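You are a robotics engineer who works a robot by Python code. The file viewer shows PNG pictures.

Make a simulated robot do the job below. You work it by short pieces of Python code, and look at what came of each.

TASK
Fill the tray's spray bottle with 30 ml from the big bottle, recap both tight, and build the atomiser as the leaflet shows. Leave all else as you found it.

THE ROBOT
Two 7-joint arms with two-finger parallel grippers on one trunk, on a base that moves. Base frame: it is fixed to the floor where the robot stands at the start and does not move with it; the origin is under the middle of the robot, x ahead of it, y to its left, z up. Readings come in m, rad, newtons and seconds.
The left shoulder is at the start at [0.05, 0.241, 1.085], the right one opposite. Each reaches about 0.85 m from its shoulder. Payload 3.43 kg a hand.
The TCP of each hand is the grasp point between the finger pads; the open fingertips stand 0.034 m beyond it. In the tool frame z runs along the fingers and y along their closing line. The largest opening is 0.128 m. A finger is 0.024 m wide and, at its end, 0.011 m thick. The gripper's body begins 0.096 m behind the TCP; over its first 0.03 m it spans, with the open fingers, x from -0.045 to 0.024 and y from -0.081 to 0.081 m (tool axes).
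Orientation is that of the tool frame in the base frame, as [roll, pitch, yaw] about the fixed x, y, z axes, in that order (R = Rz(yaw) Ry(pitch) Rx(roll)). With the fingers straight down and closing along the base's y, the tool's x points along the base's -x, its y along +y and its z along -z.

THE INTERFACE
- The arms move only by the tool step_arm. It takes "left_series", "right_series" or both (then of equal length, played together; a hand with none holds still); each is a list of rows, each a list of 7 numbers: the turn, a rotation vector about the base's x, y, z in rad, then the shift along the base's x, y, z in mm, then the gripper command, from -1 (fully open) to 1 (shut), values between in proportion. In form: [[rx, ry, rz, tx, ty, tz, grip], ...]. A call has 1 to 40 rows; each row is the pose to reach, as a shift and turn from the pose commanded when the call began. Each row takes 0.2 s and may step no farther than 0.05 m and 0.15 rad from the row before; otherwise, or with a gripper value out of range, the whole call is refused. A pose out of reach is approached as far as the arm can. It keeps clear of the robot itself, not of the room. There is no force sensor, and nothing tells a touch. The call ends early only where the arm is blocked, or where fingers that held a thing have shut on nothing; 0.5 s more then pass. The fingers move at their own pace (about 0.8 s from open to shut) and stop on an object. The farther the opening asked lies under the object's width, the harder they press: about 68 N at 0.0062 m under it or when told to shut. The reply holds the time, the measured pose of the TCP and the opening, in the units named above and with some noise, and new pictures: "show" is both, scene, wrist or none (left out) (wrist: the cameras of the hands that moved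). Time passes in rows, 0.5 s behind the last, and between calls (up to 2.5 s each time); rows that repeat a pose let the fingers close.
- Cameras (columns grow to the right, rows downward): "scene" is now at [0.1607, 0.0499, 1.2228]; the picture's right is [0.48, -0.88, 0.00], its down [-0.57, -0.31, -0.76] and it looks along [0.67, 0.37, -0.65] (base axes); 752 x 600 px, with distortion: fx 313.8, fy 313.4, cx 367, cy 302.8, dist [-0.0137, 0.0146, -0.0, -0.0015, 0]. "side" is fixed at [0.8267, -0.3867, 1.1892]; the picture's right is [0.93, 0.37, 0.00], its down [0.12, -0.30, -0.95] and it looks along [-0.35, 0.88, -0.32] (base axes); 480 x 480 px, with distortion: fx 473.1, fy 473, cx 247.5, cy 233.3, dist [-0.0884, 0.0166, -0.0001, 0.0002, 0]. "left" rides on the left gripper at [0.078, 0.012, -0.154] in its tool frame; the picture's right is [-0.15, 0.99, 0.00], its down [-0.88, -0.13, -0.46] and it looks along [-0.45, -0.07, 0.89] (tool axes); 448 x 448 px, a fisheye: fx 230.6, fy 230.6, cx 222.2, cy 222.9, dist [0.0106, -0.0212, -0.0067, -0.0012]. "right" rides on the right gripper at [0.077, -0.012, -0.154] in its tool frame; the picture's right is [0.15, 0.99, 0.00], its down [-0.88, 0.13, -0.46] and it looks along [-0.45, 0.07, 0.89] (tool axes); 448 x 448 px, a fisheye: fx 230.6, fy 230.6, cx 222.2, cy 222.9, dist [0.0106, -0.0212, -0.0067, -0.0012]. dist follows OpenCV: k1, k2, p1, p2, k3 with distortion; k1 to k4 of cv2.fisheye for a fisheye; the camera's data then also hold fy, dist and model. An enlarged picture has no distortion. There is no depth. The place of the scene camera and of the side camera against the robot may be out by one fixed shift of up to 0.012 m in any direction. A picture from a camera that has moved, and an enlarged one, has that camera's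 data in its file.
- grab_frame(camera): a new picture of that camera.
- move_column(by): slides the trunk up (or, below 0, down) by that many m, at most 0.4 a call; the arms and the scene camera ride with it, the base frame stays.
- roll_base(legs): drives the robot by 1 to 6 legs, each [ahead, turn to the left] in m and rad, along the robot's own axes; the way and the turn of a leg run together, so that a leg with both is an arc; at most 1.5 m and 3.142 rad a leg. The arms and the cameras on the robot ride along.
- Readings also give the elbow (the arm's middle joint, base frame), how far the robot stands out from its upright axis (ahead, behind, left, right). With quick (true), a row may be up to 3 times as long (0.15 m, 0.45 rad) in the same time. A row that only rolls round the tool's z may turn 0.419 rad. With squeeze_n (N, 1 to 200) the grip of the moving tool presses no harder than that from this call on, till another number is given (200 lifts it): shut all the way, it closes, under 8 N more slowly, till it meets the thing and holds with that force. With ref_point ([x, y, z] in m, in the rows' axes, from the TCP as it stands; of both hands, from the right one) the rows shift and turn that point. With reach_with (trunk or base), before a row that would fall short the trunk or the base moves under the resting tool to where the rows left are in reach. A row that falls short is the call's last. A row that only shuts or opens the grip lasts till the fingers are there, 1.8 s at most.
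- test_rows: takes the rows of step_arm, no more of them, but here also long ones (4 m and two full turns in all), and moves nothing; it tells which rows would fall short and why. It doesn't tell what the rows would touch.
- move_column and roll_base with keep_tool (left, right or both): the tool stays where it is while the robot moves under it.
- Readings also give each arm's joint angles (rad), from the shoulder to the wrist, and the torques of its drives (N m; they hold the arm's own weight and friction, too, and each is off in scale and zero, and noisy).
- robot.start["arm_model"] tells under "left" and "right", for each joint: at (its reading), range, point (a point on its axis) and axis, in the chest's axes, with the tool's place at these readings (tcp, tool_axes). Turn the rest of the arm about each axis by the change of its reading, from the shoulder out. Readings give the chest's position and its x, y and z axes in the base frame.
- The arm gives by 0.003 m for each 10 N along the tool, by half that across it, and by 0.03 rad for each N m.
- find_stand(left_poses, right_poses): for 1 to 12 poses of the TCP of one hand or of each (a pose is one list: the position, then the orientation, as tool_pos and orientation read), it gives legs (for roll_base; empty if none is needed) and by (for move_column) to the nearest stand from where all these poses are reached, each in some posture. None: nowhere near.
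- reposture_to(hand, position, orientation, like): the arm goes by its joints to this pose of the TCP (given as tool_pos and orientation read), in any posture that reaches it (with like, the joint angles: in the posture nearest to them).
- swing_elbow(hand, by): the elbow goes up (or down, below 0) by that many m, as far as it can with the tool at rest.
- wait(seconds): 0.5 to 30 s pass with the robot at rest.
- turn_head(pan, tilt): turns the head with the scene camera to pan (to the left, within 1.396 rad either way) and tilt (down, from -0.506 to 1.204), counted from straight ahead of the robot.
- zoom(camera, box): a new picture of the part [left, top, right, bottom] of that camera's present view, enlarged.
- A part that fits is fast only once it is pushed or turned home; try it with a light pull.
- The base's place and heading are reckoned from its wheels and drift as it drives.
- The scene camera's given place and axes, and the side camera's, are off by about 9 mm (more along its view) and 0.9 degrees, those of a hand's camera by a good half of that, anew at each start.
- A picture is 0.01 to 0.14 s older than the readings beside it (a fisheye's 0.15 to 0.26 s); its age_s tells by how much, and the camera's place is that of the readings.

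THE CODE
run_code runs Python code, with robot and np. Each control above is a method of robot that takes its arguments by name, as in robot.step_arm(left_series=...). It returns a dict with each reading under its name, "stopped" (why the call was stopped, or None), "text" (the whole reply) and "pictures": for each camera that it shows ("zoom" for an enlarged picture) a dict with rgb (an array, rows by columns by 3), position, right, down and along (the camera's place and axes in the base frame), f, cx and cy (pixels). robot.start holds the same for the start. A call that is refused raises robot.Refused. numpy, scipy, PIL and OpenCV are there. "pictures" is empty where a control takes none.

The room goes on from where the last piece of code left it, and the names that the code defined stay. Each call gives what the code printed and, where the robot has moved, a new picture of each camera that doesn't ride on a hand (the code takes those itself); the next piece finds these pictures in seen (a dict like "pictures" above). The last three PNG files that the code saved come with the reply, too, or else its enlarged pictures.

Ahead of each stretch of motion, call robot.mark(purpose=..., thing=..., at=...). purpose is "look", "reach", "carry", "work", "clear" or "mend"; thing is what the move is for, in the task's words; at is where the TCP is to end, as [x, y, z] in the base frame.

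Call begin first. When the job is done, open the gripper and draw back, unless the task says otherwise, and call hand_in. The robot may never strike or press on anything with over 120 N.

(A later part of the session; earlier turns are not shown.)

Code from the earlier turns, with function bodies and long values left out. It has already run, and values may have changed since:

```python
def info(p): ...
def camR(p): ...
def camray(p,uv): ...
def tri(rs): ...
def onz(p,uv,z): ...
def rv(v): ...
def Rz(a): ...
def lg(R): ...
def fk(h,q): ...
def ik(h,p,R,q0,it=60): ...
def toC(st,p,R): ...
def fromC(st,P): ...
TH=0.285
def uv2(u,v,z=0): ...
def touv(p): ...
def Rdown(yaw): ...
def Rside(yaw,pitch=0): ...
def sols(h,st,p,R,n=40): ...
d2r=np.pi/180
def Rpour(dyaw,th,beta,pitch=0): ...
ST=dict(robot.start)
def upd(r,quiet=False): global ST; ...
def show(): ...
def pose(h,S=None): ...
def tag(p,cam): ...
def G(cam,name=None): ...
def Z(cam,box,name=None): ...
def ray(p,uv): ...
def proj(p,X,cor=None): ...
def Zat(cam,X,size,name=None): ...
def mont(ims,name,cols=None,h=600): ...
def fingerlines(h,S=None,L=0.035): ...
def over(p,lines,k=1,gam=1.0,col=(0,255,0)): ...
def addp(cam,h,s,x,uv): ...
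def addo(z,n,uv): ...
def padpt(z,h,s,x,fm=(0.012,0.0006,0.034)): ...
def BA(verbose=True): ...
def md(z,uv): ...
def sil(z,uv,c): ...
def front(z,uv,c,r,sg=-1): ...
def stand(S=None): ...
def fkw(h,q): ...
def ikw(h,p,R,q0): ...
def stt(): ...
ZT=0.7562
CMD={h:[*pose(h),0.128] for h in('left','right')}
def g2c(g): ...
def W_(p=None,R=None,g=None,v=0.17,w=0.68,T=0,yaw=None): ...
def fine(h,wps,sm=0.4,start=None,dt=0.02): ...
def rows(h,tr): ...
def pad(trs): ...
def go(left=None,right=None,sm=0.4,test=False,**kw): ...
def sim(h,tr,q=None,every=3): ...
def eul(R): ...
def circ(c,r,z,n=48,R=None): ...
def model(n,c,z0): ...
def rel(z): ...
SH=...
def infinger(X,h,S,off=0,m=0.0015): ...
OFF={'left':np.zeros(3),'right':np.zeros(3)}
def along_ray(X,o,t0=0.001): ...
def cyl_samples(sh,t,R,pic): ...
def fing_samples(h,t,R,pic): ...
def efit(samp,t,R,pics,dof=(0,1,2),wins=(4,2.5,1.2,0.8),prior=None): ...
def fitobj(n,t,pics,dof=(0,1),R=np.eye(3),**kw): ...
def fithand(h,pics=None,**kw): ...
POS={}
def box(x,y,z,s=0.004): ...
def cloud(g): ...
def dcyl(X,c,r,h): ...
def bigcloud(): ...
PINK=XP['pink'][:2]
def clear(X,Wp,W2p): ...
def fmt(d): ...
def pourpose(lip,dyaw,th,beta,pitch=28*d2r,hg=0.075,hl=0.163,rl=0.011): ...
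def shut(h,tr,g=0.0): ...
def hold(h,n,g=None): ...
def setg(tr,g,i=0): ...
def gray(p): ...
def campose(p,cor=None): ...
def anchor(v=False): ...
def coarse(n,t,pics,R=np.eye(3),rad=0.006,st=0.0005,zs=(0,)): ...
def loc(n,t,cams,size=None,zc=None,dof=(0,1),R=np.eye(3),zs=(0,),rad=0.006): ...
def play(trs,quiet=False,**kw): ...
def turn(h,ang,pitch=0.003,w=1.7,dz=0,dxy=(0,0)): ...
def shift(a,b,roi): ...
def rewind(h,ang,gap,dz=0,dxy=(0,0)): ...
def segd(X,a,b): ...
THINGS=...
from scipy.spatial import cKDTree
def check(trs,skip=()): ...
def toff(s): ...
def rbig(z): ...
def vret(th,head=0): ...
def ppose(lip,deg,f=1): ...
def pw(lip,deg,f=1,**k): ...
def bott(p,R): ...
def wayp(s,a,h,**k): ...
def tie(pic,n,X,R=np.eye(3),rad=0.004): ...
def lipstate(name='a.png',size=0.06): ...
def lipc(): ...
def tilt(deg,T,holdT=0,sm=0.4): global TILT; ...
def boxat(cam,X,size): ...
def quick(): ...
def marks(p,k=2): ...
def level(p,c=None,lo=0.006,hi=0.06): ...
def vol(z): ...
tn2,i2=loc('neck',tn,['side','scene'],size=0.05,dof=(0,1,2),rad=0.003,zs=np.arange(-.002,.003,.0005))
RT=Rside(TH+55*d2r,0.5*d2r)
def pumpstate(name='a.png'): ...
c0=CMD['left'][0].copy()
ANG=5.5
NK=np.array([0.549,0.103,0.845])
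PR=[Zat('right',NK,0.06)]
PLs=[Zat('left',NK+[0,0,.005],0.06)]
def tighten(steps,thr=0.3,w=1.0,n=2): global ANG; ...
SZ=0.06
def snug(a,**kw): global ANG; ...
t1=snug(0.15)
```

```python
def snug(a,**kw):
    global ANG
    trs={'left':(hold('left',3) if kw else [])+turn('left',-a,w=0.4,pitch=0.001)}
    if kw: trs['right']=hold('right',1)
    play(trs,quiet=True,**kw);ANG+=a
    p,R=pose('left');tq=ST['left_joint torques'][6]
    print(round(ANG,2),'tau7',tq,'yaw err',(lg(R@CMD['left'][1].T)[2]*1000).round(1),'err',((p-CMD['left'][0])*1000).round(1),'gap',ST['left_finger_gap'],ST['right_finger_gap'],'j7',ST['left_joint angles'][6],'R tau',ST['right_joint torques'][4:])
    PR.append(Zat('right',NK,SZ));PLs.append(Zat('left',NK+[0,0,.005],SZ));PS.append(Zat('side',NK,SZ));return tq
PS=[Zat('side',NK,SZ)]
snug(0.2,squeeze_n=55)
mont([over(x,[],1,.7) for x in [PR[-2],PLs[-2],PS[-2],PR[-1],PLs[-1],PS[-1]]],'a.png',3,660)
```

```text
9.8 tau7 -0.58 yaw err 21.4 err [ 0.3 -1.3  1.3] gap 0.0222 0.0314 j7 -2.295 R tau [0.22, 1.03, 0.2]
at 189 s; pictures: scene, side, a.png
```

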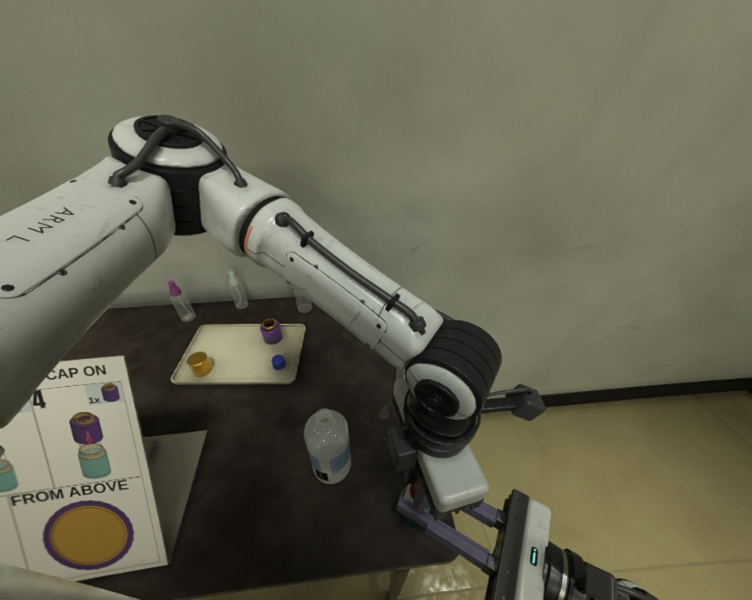

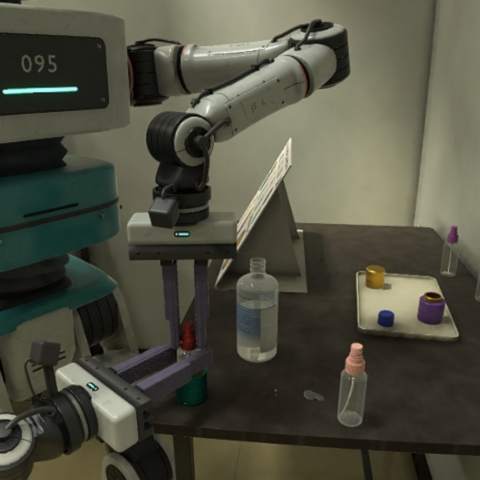

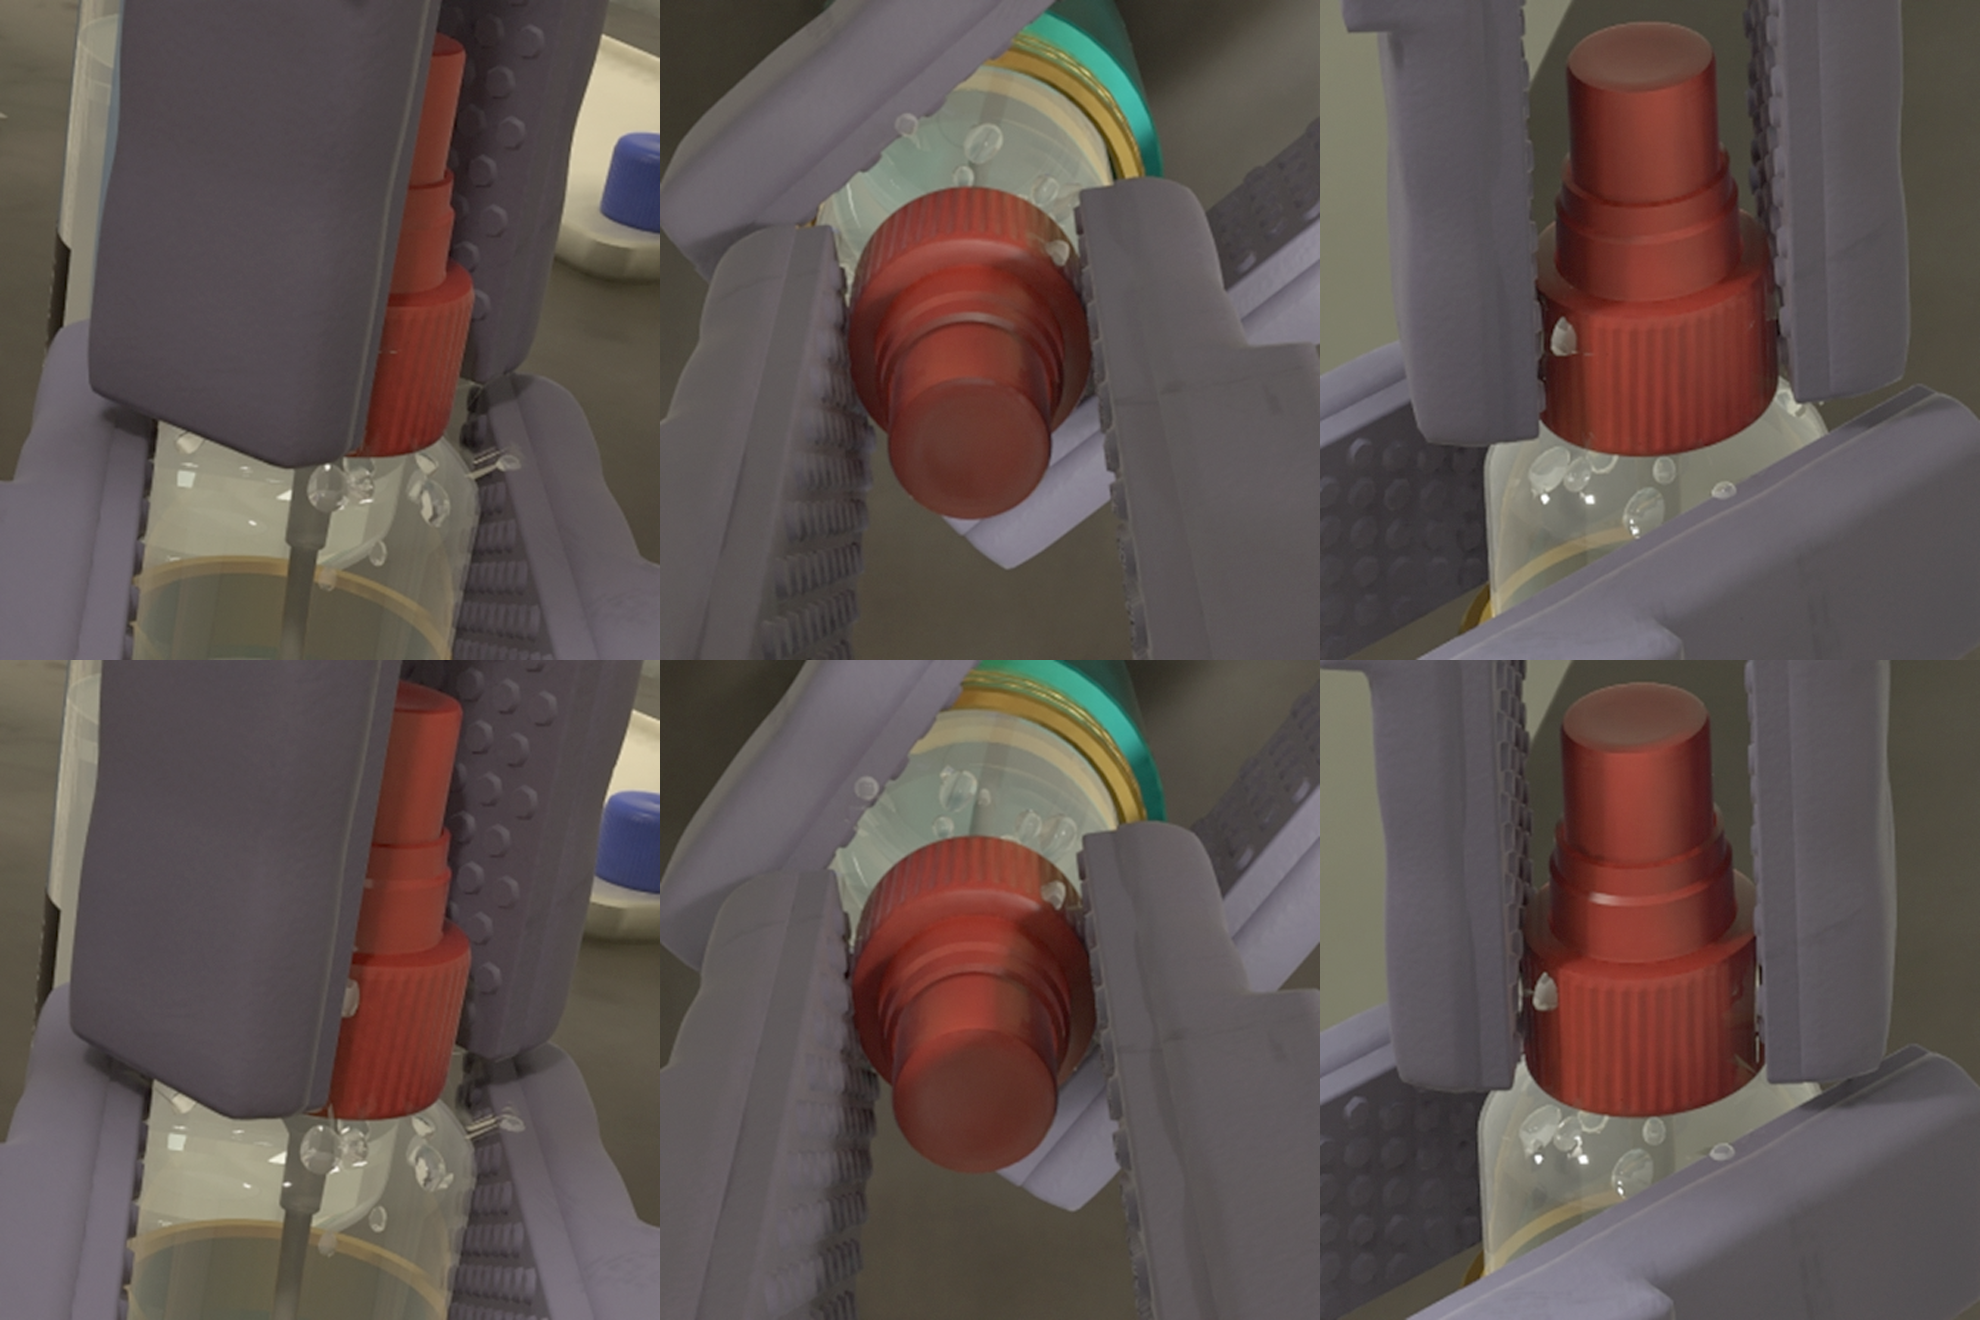

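```python
c2=np.array([0.5475,0.1040]);B=tn2[:2].copy()
THINGS.update({'spray':[c2,.0164,.08],'collar':[c2,.012,.099],'top':[c2,.0085,.118],'pink':[PINK,.0164,.074],'pinkc':[PINK,.012,.093],'pinkt':[PINK,.0085,.112],'big':[B,.0322,.138],'bigneck':[B,.0142,.167]})
LCl=cKDTree(np.vstack([cloud(.04)[::3]@Rdown(a).T+[*B,0.9375] for a in np.arange(0,6.28,0.2)]))
res=[]
for yw in(90,95,100,105):
  for pt in(25,30,35,40):
    for h in(.075,.085,.095):
        R=Rside(TH+yw*d2r,pt*d2r);X=cloud(.088)@R.T+[*B,ZT+h]
        a=min(dcyl(X,*THINGS[n]) for n in('teal','spray','collar','top'));b=min(dcyl(X,*THINGS[n]) for n in('pink','pinkc','pinkt'));c=LCl.query(X)[0].min()
        res.append((round(float(min(a,b,c)),3),yw,pt,h,float(a),float(b),round(float(c),3)))
for r in sorted(res)[::-1][:10]: print(r)
```

```text
(0.009, 105, 30, 0.085, 0.016, 0.012, 0.009)
(0.007, 105, 25, 0.095, 0.017, 0.007, 0.016)
(0.007, 100, 30, 0.085, 0.007, 0.013, 0.01)
(0.007, 100, 25, 0.095, 0.007, 0.011, 0.016)
(0.005, 100, 30, 0.075, 0.005, 0.009, 0.019)
(0.005, 100, 25, 0.085, 0.005, 0.009, 0.025)
(0.004, 105, 35, 0.075, 0.016, 0.017, 0.004)
(0.004, 105, 30, 0.095, 0.018, 0.02, 0.004)
(0.004, 100, 35, 0.075, 0.007, 0.017, 0.004)
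(0.004, 100, 30, 0.095, 0.008, 0.02, 0.004)
at 189 s; pictures: none, as the robot has not moved
```

```python
BOXES=[((-.024,.024),(-.083,.083),(-.118,-.096)),((-.027,.027),(-.085,.085),(-.152,-.118)),((-.046,-.02),(-.03,.03),(-.145,-.098)),((-.043,.043),(-.043,.043),(-.285,-.152)),((.062,.108),(-.032,.008),(-.188,-.145))]
def boxl(b,p,R):
    V=np.array([[x,y,z] for x in b[0] for y in b[1] for z in b[2]])@R.T+p
    return [V[[i,j]] for i in range(8) for j in range(i) if bin(i^j).count('1')==1]
p,R=pose('right');ls=sum([boxl(b,p+[-.002,0,0],R) for b in BOXES],[])
anchor();ims=[over(Zat(c,p-R[:,2]*.15+R[:,0]*.02,0.26),ls,1,.7) for c in('side','scene')]
p,R=pose('left');ls=sum([boxl((b[0],(-b[1][1],-b[1][0]),b[2]),p+[-.002,0,0],R) for b in BOXES],[])
ims+=[over(Zat(c,p-R[:,2]*.15+R[:,0]*.02,0.26),ls,1,.7) for c in('side','scene')]
mont(ims,'a.png',2,700)
res=[]
for yw in(95,100,105,110):
  for pt in(20,25,30,35):
    for h in(.075,.085,.095,.103):
        R=Rside(TH+yw*d2r,pt*d2r);X=cloud(.088)@R.T+[*B,ZT+h]-R[:,2]*.016
        a=min(dcyl(X,*THINGS[n]) for n in('teal','spray','collar','top'));b=min(dcyl(X,*THINGS[n]) for n in('pink','pinkc','pinkt'));c=LCl.query(X)[0].min()
        res.append((round(float(min(a,b,c)),3),yw,pt,h,float(a),float(b),round(float(c),3)))
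for r in sorted(res)[::-1][:10]: print(r)
```

```text
(0.011, 110, 30, 0.085, 0.033, 0.015, 0.011)
(0.011, 105, 30, 0.085, 0.022, 0.011, 0.011)
(0.011, 100, 30, 0.085, 0.011, 0.014, 0.011)
(0.011, 100, 25, 0.095, 0.012, 0.011, 0.016)
(0.01, 110, 25, 0.095, 0.035, 0.01, 0.016)
(0.009, 110, 25, 0.103, 0.037, 0.016, 0.009)
(0.009, 105, 25, 0.103, 0.025, 0.014, 0.009)
(0.009, 100, 30, 0.075, 0.01, 0.009, 0.018)
(0.009, 100, 25, 0.103, 0.014, 0.015, 0.009)
(0.009, 100, 25, 0.085, 0.011, 0.009, 0.025)
at 189 s; pictures: a.png
```

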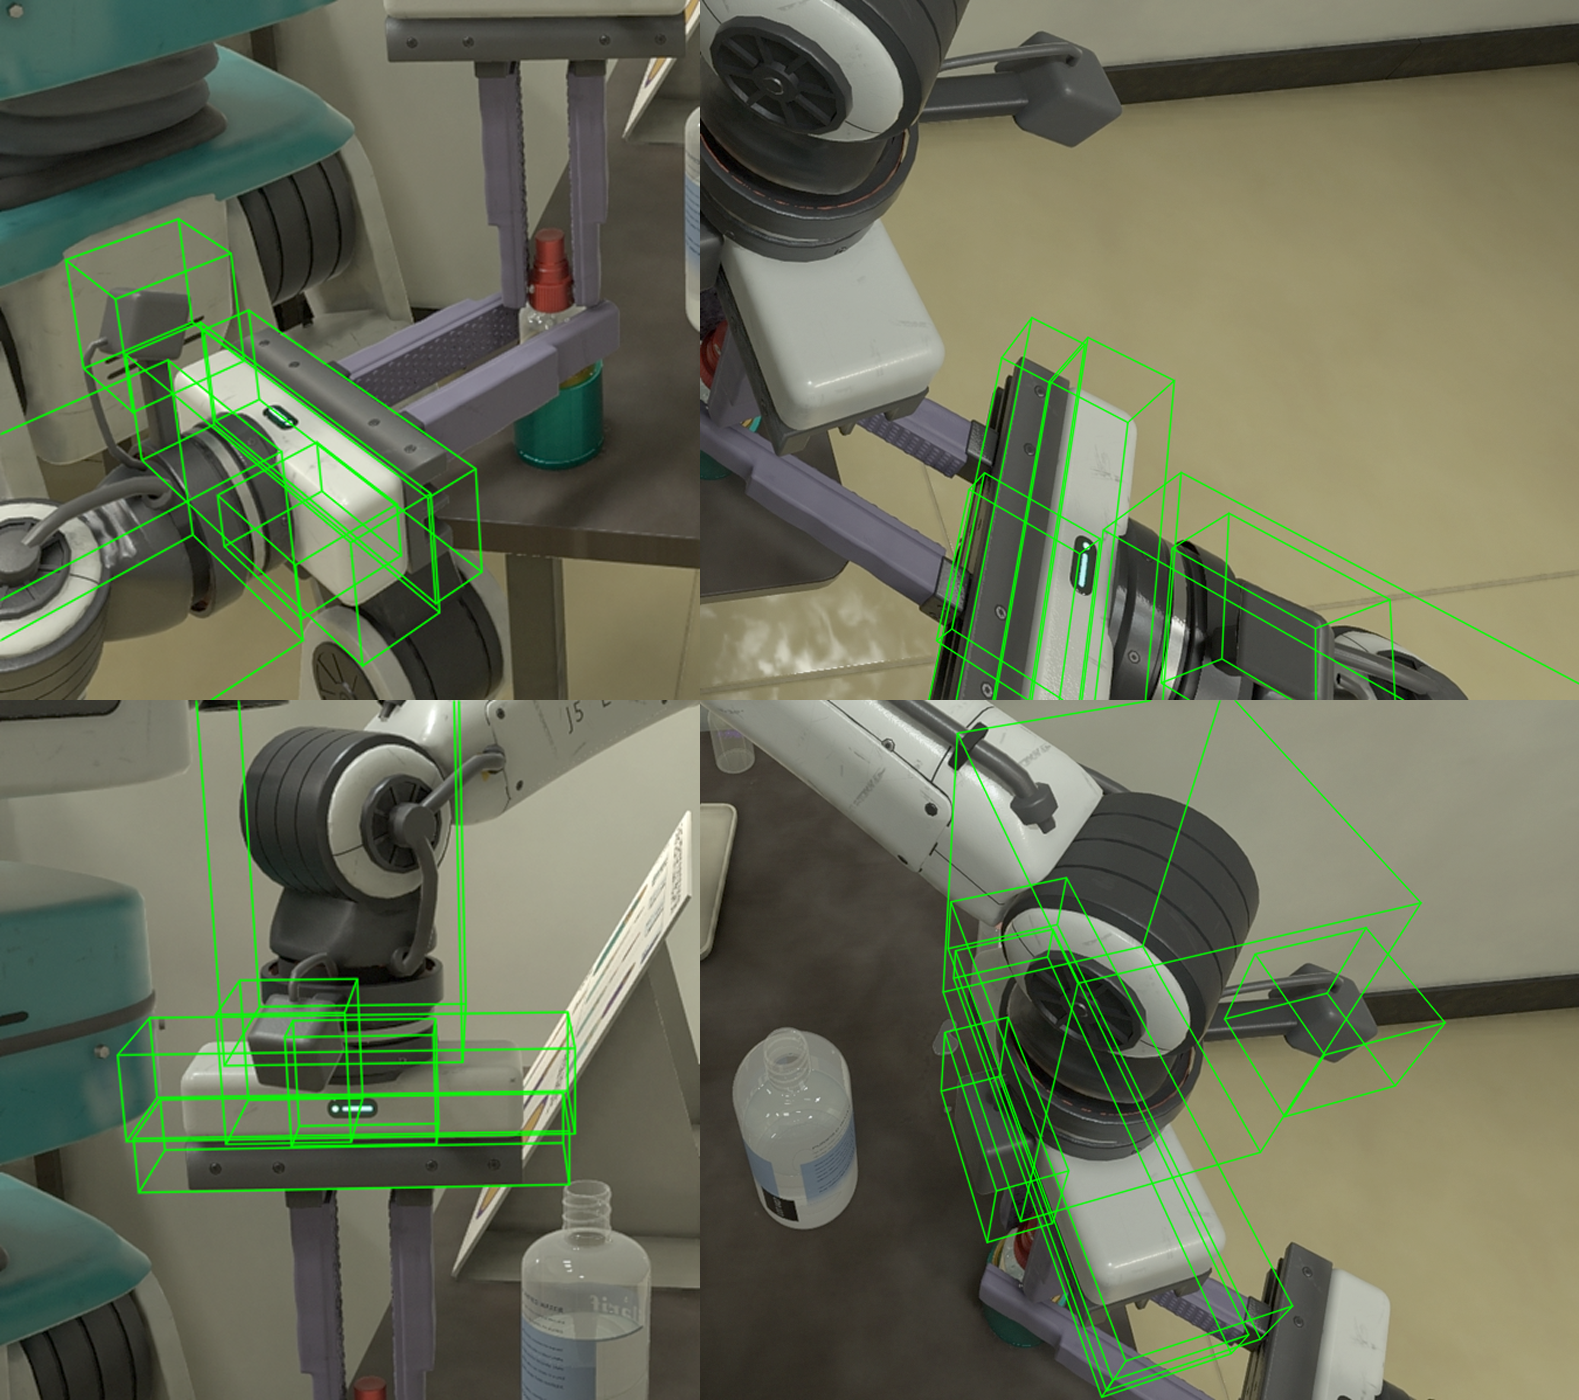

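```python
def cloud(g):
    g=g/2;L=[]
    for s in(-1,1): L+=[box((-.012,.012),(s*g,s*(g+.0115)),(0,.034)),box((-.013,.013),(s*g,s*(g+.018)),(-.1,0))]
    w=box((-.046,.046),(-.046,.046),(-.285,-.143),.008);w=w[np.hypot(w[:,0],w[:,1])<.048]
    L+=[box((-.025,.025),(-.068,.068),(-.144,-.096),.006),box((-.046,-.02),(-.032,.032),(-.145,-.098),.006),w,box((.064,.102),(-.03,.03),(-.186,-.144),.008)]
    return np.vstack(L)
RB2=Rside(TH+98*d2r,28*d2r);PB2=np.array([*B,ZT+.08])-RB2[:,2]*.008+[.0018,0,0]
X=cloud(.088)@RB2.T+PB2;print({n:float(dcyl(X,*THINGS[n])) for n in THINGS})
print('to left',cKDTree(np.vstack([cloud(.04)[::3]@Rdown(a).T+[*B,0.9375] for a in np.arange(0,6.28,0.2)])).query(X)[0].min())
CPc=POS['bluecap'][:2]+[.002,0];cl=CMD['left'][0];cr=CMD['right'][0]
sv={h:list(CMD[h]) for h in CMD};CMD['left'][2]=0.042;CMD['right'][2]=0.056
lp=[W_(cl+[0,0,.04],v=.1,yaw=0.1),W_(cl+[.005,0,.105],v=.12,yaw=.38),W_([0.66,0.25,0.99],yaw=0.85,v=.16,w=.72),W_([CPc[0]-.005,CPc[1]-.008,0.89],yaw=1.05,v=.16,w=.72),W_([*CPc,0.825],yaw=0.55,v=.09,w=.72)]
rp=[W_(T=0.5),W_(cr-RT[:,2]*.05+[0,0,.005],v=.1),W_(uv2(0.56,-0.16,0.87),Rside(TH+75*d2r,16*d2r),v=.12,w=.5),W_(uv2(0.64,-0.11,0.90),Rside(TH+92*d2r,28*d2r),v=.12,w=.5),W_(PB2-RB2[:,2]*.085,RB2,v=.12),W_(PB2-RB2[:,2]*.02,v=.09)]
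trs=go(left=lp,right=rp,test=True);trs['right']=setg(trs['right'],0.088,12);check(trs);sim('right',trs['right'],every=2)
CMD.update(sv)
```

```text
{'teal': 0.053, 'spray': 0.031, 'pink': 0.061, 'big': 0.01, 'bigneck': 0.028, 'purple': 0.252, 'gold': 0.279, 'bluecap': 0.179, 'collar': 0.021, 'top': 0.023, 'pinkc': 0.05, 'pinkt': 0.042}
to left 0.038832819679581236
{'left': 24, 'right': 24} every row is in reach
left 24 q [ 1.69  1.14 -2.13  1.56  1.63 -1.12 -0.67] {'lim': 0.367, 'j6': 1.123, 'arm-leaf': 0.088, 'hand-leaf': 0.134, 'table': 0.035, 'teal': 0.036, 'spray': 0.01, 'pink': 0.155, 'big': 0.057, 'bigneck': 0.032, 'purple': 0.028, 'gold': 0.131, 'bluecap': 0.01, 'collar': 0.006, 'top': 0.01, 'pinkc': 0.146, 'pinkt': 0.137}
right 24 q [ 1.02 -0.08 -1.41  0.9  -1.01  1.26 -1.62] {'lim': 0.318, 'j6': 0.716, 'arm-leaf': 0.409, 'hand-leaf': 0.229, 'table': 0.056, 'teal': 0.005, 'spray': 0.009, 'pink': 0.061, 'big': 0.01, 'bigneck': 0.028, 'purple': 0.258, 'gold': 0.294, 'bluecap': 0.187, 'collar': 0.014, 'top': 0.017, 'pinkc': 0.05, 'pinkt': 0.042}
hand-hand 0.007
0 True [ 0.3   0.57 -1.05  1.59 -0.67  0.72 -2.01] elb [ 0.23 -0.28  0.93]
2 True [ 0.3   0.58 -1.05  1.6  -0.67  0.72 -2.01] elb [ 0.23 -0.28  0.93]
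4 True [ 0.28  0.64 -1.02  1.62 -0.64  0.76 -2.02] elb [ 0.21 -0.29  0.94]
6 True [ 0.37  0.71 -1.04  1.62 -0.66  0.83 -1.94] elb [ 0.22 -0.31  0.96]
8 True [ 0.6   0.7  -1.13  1.55 -0.74  0.97 -1.77] elb [ 0.27 -0.33  0.98]
10 True [ 0.8   0.62 -1.2   1.43 -0.82  1.14 -1.66] elb [ 0.32 -0.32  1.01]
12 True [ 0.97  0.45 -1.26  1.27 -0.89  1.26 -1.6 ] elb [ 0.38 -0.29  1.03]
14 True [ 1.09  0.25 -1.31  1.07 -0.93  1.37 -1.6 ] elb [ 0.43 -0.24  1.05]
16 True [ 1.1   0.13 -1.34  0.99 -0.95  1.38 -1.61] elb [ 0.45 -0.21  1.05]
18 True [ 1.09  0.02 -1.36  0.92 -0.97  1.36 -1.62] elb [ 0.46 -0.18  1.04]
20 True [ 1.06 -0.04 -1.39  0.91 -0.99  1.31 -1.62] elb [ 0.46 -0.16  1.03]
22 True [ 1.03 -0.08 -1.41  0.91 -1.01  1.26 -1.62] elb [ 0.45 -0.14  1.03]
23 True [ 1.02 -0.08 -1.41  0.9  -1.01  1.26 -1.62] elb [ 0.45 -0.14  1.03]
at 189 s; pictures: scene, side
```

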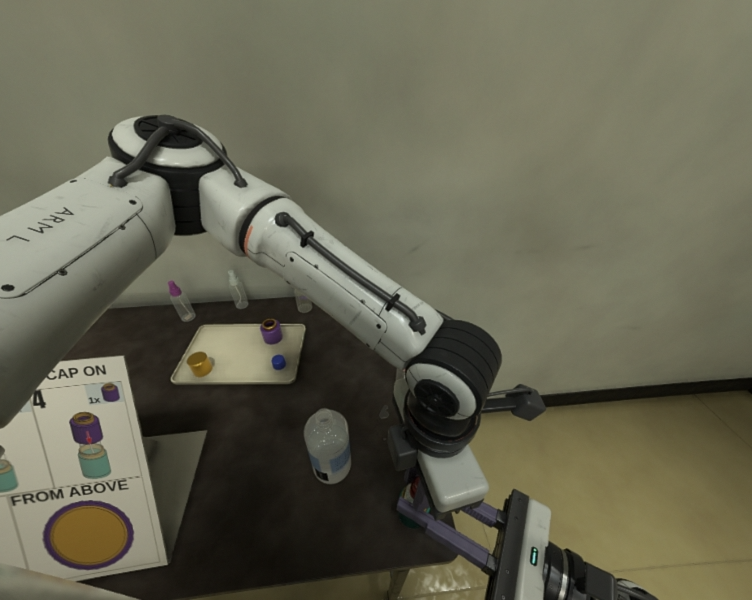

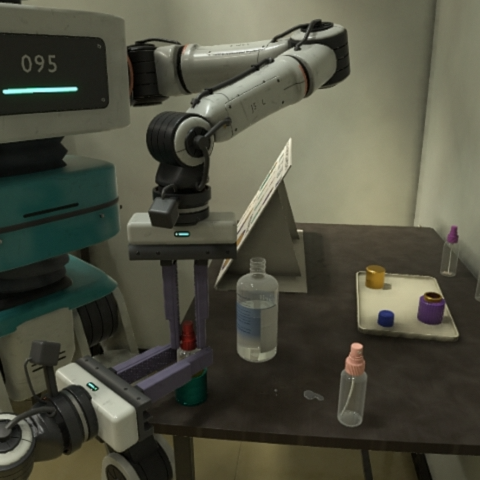

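```python
cc=[min(float(dcyl(cloud(g)@R.T+p,*THINGS[n])) for n in('teal','spray','collar','top')) for p,R,g in trs['right']];print(cc)
assert min(cc[6:])>0.012
robot.mark(purpose='clear',thing="spray bottle and pump",at=cl.tolist())
play({'left':hold('left',2,0.042),'right':hold('right',1)+hold('right',1,0.056)},quiet=True);print(ST['left_finger_gap'],ST['right_finger_gap'])
robot.mark(purpose='reach',thing="big bottle's cap, and the big bottle",at=[*map(float,CPc),0.798])
play(trs)
anchor(True)
tc,i0=loc('blue',POS['bluecap'],['side','scene'],dof=(0,1,2),rad=.002)
t,i1=loc('blue',tc,['left']);print('cap rel TCP',(t-pose('left')[0])*1000)
t,i2=loc('neck',tn2,['right'],size=.05);p,R=pose('right');print('neck in tool',(t-p)@R*1000)
t,i3=fithand('right');t,i4=fithand('left')
tt,i5=loc('teal',POS['teal'],['side']);tp,i6=loc('pump',tt+[0,0,.082],['side'],dof=(0,2),rad=0.0,zs=np.arange(-.002,.002,.0005));print('collar above table',tp[2]-ZT)
mont(i0+i1+i2+i5+i6,'a.png',3,500)
```

```text
[0.005, 0.005, 0.005, 0.005, 0.008, 0.016, 0.023, 0.027, 0.035, 0.046, 0.049, 0.041, 0.031, 0.028, 0.027, 0.024, 0.023, 0.023, 0.027, 0.029, 0.029, 0.029, 0.027, 0.025]
0.0418 0.0561
left [0.7747 0.412  0.8233] [-3.14   0.     1.767] gap 0.0418 
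  q [ 1.68  1.14 -2.13  1.56  1.63 -1.12 -0.67] tau [ 9.53 -1.84  5.93 -1.24  0.11  0.14  0.  ] elb [0.559 0.571 1.193]
right [0.6052 0.2209 0.8497] [-3.139 -1.079  1.99 ] gap 0.0883 
  q [ 1.02 -0.08 -1.42  0.91 -1.01  1.25 -1.61] tau [11.61 -3.83  5.22  3.39  0.93  0.1   0.18] elb [ 0.453 -0.144  1.028]
t 195.9 base [0.2193, 0.1388, -0.311] chest [0.2153, 0.1403, 1.1846]
left err mm [-2.2 -1.2 -1.7] mrad [-0.3  1.6 -4.6]
right err mm [0.8 1.  0.4] mrad [-3.3 -0.2 -3.1]
anchor 61 [ 0.1  0.1 -0.1  0.2 -0.   0.2] 0.18
blue ['side', 'scene'] [0.7746 0.413  0.7598] (0.08, [58, 27]) 
blue ['left'] [0.7749 0.4123 0.7598] (0.24, [48]) 
cap rel TCP [  0.1854   0.2943 -63.49  ]
neck ['right'] [0.5947 0.2444 0.9183] (0.1, [78]) 
neck in tool [72.6414 -0.023  -9.6746]
right true [0.604  0.222  0.8456] true-read [-1.2  1.1 -4.1] true-cmd [-0.4  2.  -3.7] (0.08, [98])
left true [0.7738 0.4124 0.8239] true-read [-0.9  0.4  0.6] true-cmd [-3.1 -0.8 -1.1] (0.18, [104, 74])
teal ['side'] [0.5465 0.105  0.7562] (0.15, [190]) 
pump ['side'] [0.5465 0.105  0.8376] (0.1, [48]) 
collar above table 0.08135993126319851
at 196 s; pictures: scene, side, a.png
```

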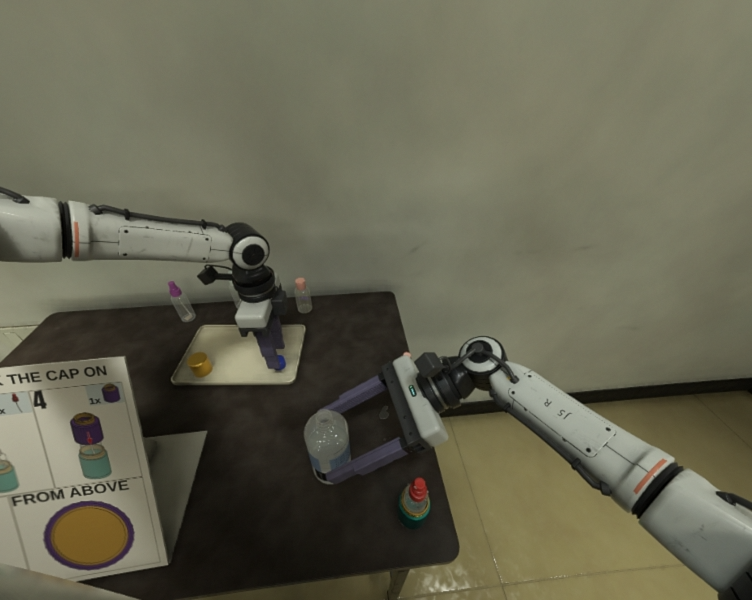

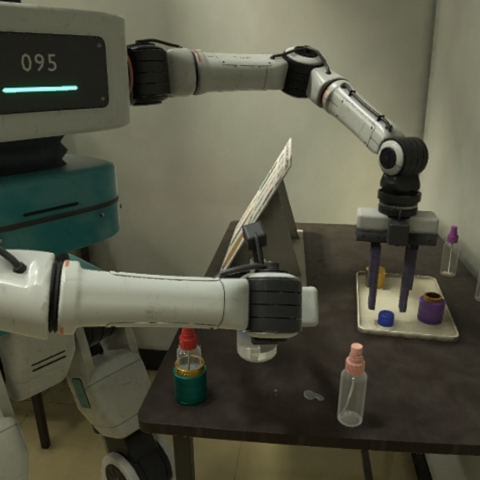

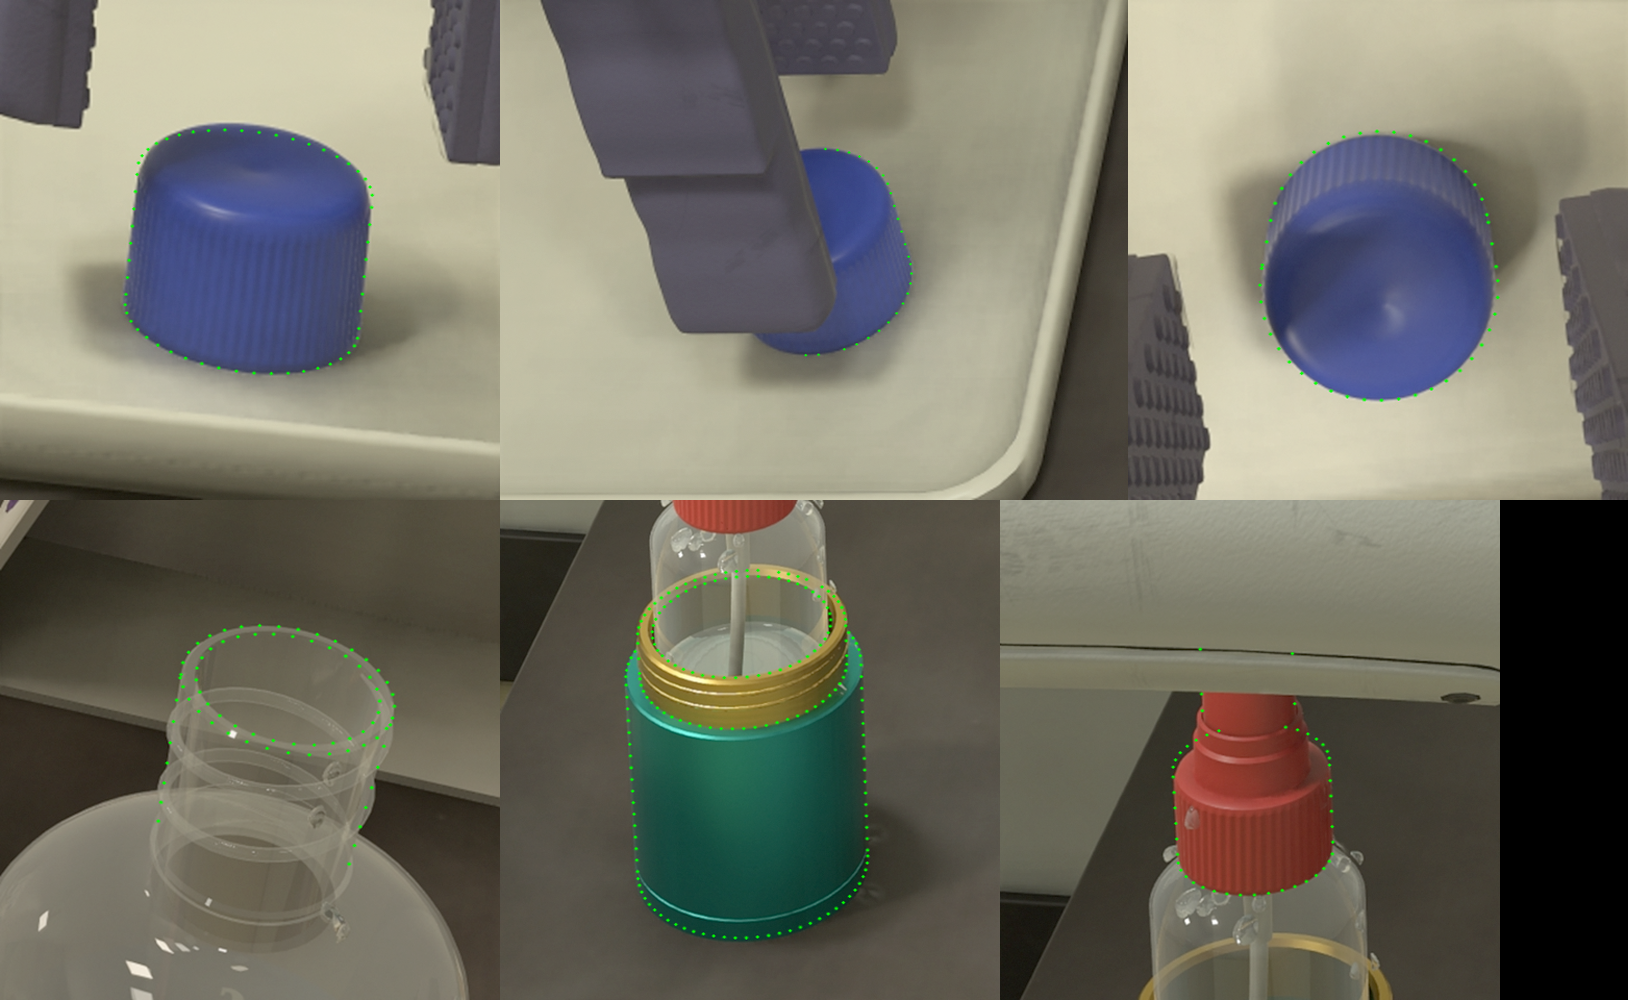

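```python
POS['teal']=tt;c0=CMD['left'][0].copy()
play({'left':shut('left',fine('left',[W_([c0[0]-.0006,c0[1]+.0002,0.7995],v=.05)])),'right':shut('right',fine('right',[W_(PB2,v=.05)]))},squeeze_n=40)
assert 0.025<ST['left_finger_gap']<0.03 and 0.06<ST['right_finger_gap']<0.066
anchor();OFF['left']=np.array([-.002,0,0]);OFF['right']=np.array([-.002,0,0])
t,i1=loc('blue',tc,['left']);p,R=pose('left');CT=(t-p)@R;print('cap in tool',CT*1000)
tn3,i2=loc('neck',tn2,['scene'],size=.05,rad=.003)
c0=CMD['left'][0].copy();yaw0=np.arctan2(-CMD['left'][1][1,0],-CMD['left'][1][0,0]);dy=1.2-yaw0;print(yaw0,dy)
PE=tn3+[.002,0,.005]-Rdown(1.2)@CT
lp=[W_(c0+[0,0,.07],v=.1,yaw=dy*.18,w=.72),W_([*(0.55*c0+0.45*PE)[:2],0.975],v=.12,yaw=dy*.35,w=.72),W_(PE+[0,0,.022],v=.12,yaw=dy*.35,w=.72),W_(PE,v=.05,yaw=dy*.12,w=.72)]
trs=go(left=lp,test=True);check(trs,skip=('bluecap',))
```

```text
left [0.7775 0.4125 0.7994] [ 3.142 -0.001  1.767] gap 0.0268 
  q [ 1.62  1.12 -2.13  1.52  1.62 -1.06 -0.68] tau [ 9.45 -1.28  5.63 -0.99  0.11  0.07  0.05] elb [0.564 0.566 1.182]
right [0.5979 0.236  0.8391] [-3.141 -1.079  1.992] gap 0.0635 
  q [ 1.   -0.11 -1.43  0.9  -1.02  1.22 -1.61] tau [10.94 -4.3   4.98  3.15  0.93  0.1   0.13] elb [ 0.449 -0.133  1.019]
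t 199.5 base [0.2193, 0.1388, -0.311] chest [0.2153, 0.1403, 1.1846]
left err mm [ 1.2 -0.9 -0.1] mrad [ 0.9  0.6 -4.6]
right err mm [ 0.8 -0.  -0.9] mrad [-2.9 -1.  -2.9]
blue ['left'] [0.7775 0.4119 0.7598] (0.04, [27]) 
cap in tool [-0.6305 -0.0947 39.5895]
neck ['scene'] [0.5927 0.2426 0.9183] (0.06, [72]) 
-1.3700000000000006 2.5700000000000003
{'left': 21} every row is in reach
left 21 q [ 2.03  0.97 -2.02  2.32  1.71 -1.36  2.78] {'lim': 0.198, 'j6': 1.072, 'arm-leaf': 0.08, 'hand-leaf': 0.096, 'table': 0.015, 'teal': 0.162, 'spray': 0.15, 'pink': 0.184, 'big': 0.035, 'bigneck': 0.006, 'purple': 0.029, 'gold': 0.129, 'collar': 0.142, 'top': 0.137, 'pinkc': 0.178, 'pinkt': 0.174}
hand-hand 0.053
at 200 s; pictures: scene, side, 733_zoom.png, 735_zoom.png
```

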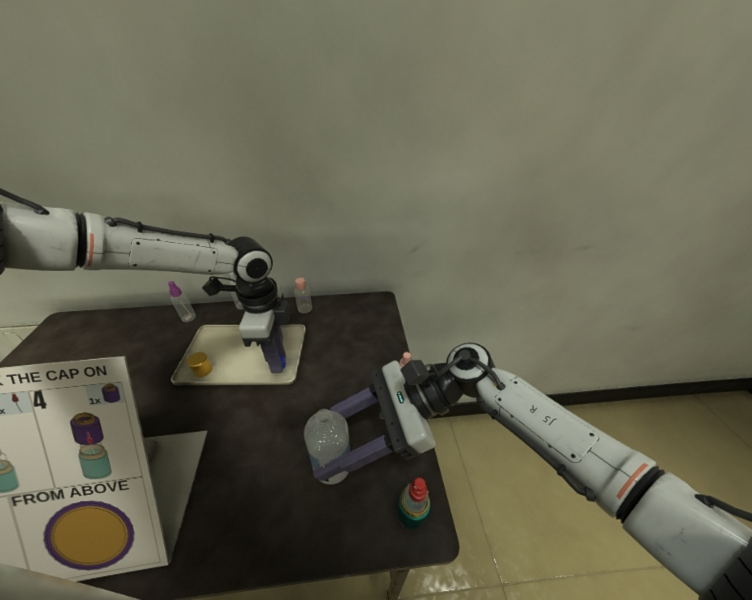

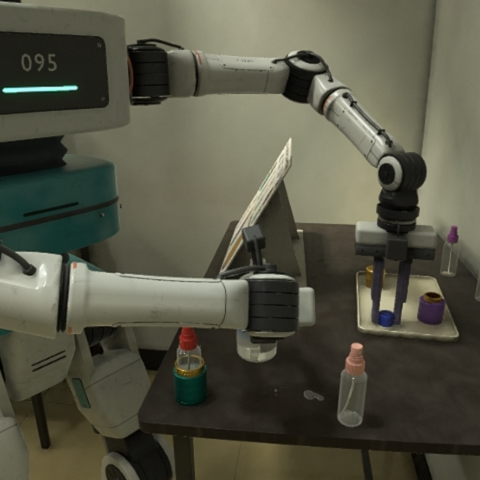

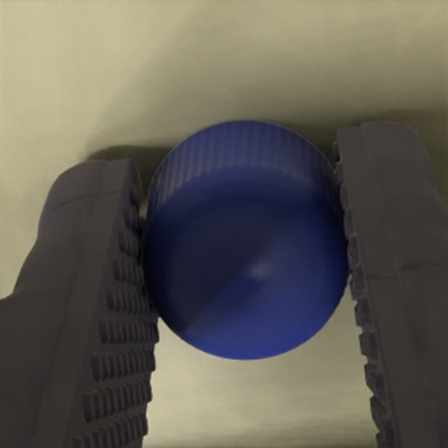

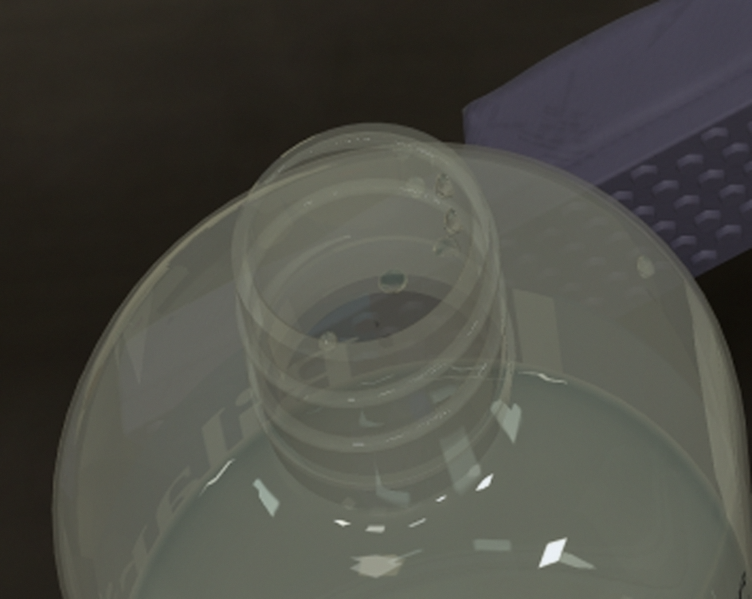

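```python
robot.mark(purpose='carry',thing="big bottle's cap, onto the bottle",at=(PE-[0,0,.017]).tolist())
play(trs)
def capstate(tieit=True):
    global RTIE
    anchor();p,R=pose('left');g=p+OFF['left']+R@CT
    pics=[Zat(c,g,0.065) for c in('scene','right')]
    if tieit: d,im0=tie(pics[1],'neck2',tn3);print('tie',d*1000);RTIE=pics[1]['_T']
    else: campose(pics[1]);pics[1]['_T']=RTIE;im0=[]
    t,_,im,q=fitobj('blue',coarse('blue',g,pics,rad=.003,zs=np.arange(-.002,.0021,.0005)),pics,(0,1,2),wins=(1,.6))
    print('cap',t,q,'rel neck',((t-tn3)*1000).round(1));mont(im+im0,'a.png',3,600);return t
SH['neck2']=dict(c=[(0.01125,-0.02,-0.002),(0.0322,-0.08,-0.045)],r=[],no=[(0,0),(0,1),(1,0),(1,1)])
zr=i2=None
SH['neck2']['r']=[(0.0119,-0.0215)]
t=capstate()
```

```text
left [0.5961 0.2424 0.9635] [ 3.141 -0.002 -1.941] gap 0.0267 
  q [ 2.03  0.97 -2.03  2.31  1.72 -1.35  2.77] tau [ 7.65 -3.4   5.32 -1.79  0.23  0.13  0.05] elb [0.575 0.533 1.262]
right [0.5979 0.236  0.8391] [-3.141 -1.079  1.992] gap 0.0635 
  q [ 1.   -0.11 -1.43  0.9  -1.02  1.22 -1.61] tau [10.9  -4.55  5.24  3.16  0.98  0.12  0.2 ] elb [ 0.449 -0.133  1.019]
t 204.1 base [0.2193, 0.1388, -0.311] chest [0.2153, 0.1404, 1.1847]
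left err mm [1.8 0.3 0.6] mrad [-1.6  1.3  0.6]
tie [-2.1044 -1.3122  0.    ]
cap [0.5934 0.2425 0.9231] (0.05, [14, 24]) rel neck [ 0.8 -0.2  4.8]
at 204 s; pictures: scene, side, a.png
```

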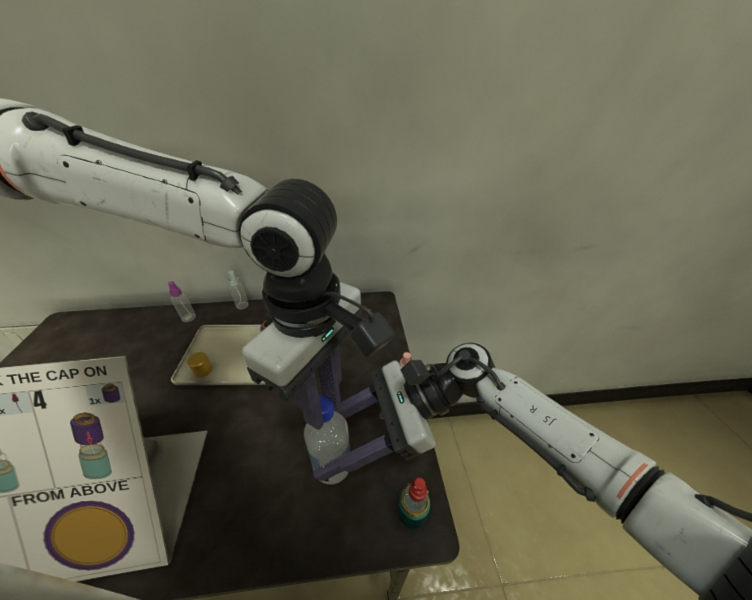

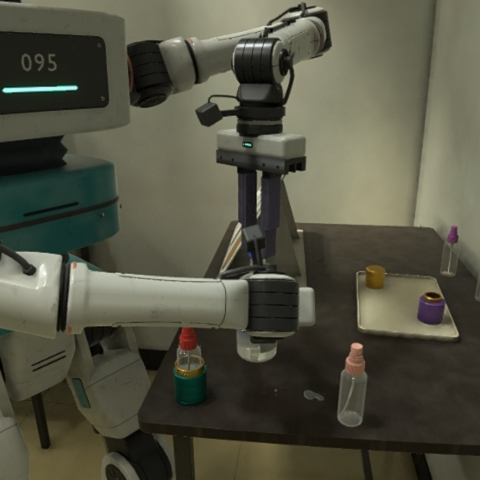

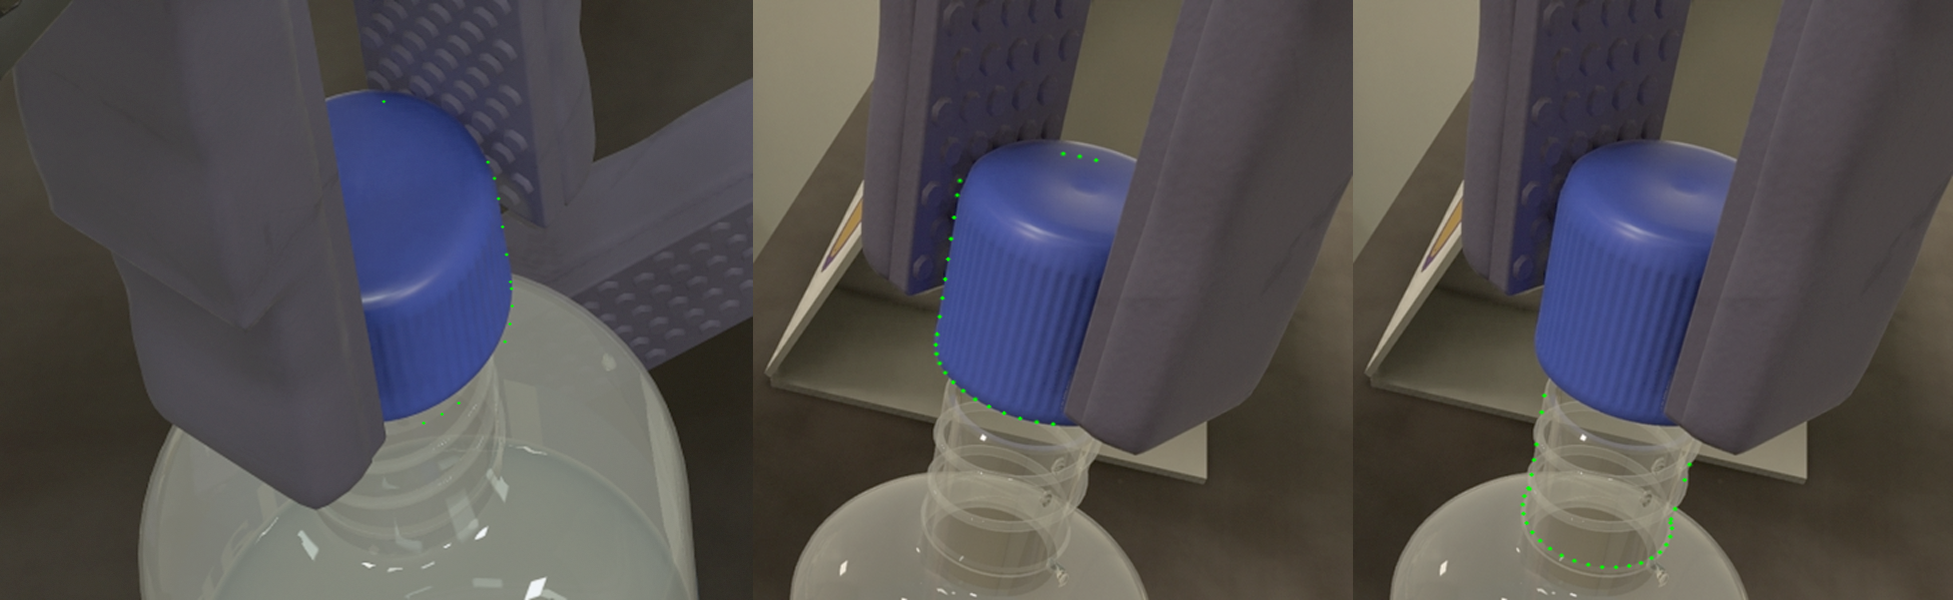

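```python
c0=CMD['left'][0].copy()
go(left=[W_(c0+[-.0009,0,-.003],v=.012),W_(c0+[-.0009,0,-.0178],v=.015)],sm=0.2)
t=capstate(False)
assert t[2]<0.9075
robot.mark(purpose='work',thing="big bottle's cap: screw tight",at=(CMD['left'][0]-[0,0,.004]).tolist())
c0=CMD['left'][0].copy()
play({'left':fine('left',[W_(c0+[0,0,-.0013],yaw=-0.5,w=0.7),W_(c0+[0,0,-.0036],yaw=-5.0,w=1.6)])});ANG=5.5
t=capstate(False)
```

```text
left [0.5938 0.2412 0.9435] [ 3.141  0.002 -1.942] gap 0.0267 
  q [ 2.01  0.96 -2.08  2.32  1.67 -1.31  2.79] tau [ 8.74 -3.57  5.86 -0.99  0.43  0.46  0.11] elb [0.582 0.533 1.256]
right [0.5976 0.2358 0.8391] [-3.141 -1.079  1.992] gap 0.0635 
  q [ 1.   -0.11 -1.43  0.91 -1.02  1.22 -1.61] tau [11.25 -3.93  5.34  3.37  0.94 -0.37  0.18] elb [ 0.45  -0.134  1.023]
t 206.1 base [0.2193, 0.1388, -0.311] chest [0.2155, 0.1404, 1.184]
left err mm [ 0.4 -0.9 -1.6] mrad [ 2.1 -0.2 -0.4]
cap [0.5922 0.2423 0.905 ] (0.11, [15, 23]) rel neck [ -0.5  -0.4 -13.3]
left [0.5954 0.2428 0.9407] [ 3.141  0.004 -1.159] gap 0.0267 
  q [ 1.9   0.98 -1.96  2.31  1.63 -1.37 -2.7 ] tau [ 7.88 -2.33  5.82 -0.27  0.42  0.71  0.07] elb [0.582 0.535 1.236]
right [0.5979 0.2355 0.8391] [-3.139 -1.08   1.988] gap 0.0635 
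  q [ 1.   -0.11 -1.43  0.91 -1.02  1.22 -1.61] tau [11.21 -4.82  5.2   3.4   0.85 -0.49  0.24] elb [ 0.452 -0.135  1.02 ]
t 210.9 base [0.2193, 0.1388, -0.311] chest [0.2156, 0.1402, 1.1837]
left err mm [ 2.   0.7 -0.8] mrad [ 3.4  2.1 -0.6]
cap [0.5935 0.2394 0.9042] (0.05, [27]) rel neck [  0.9  -3.2 -14.1]
at 211 s; pictures: scene, side, a.png
```

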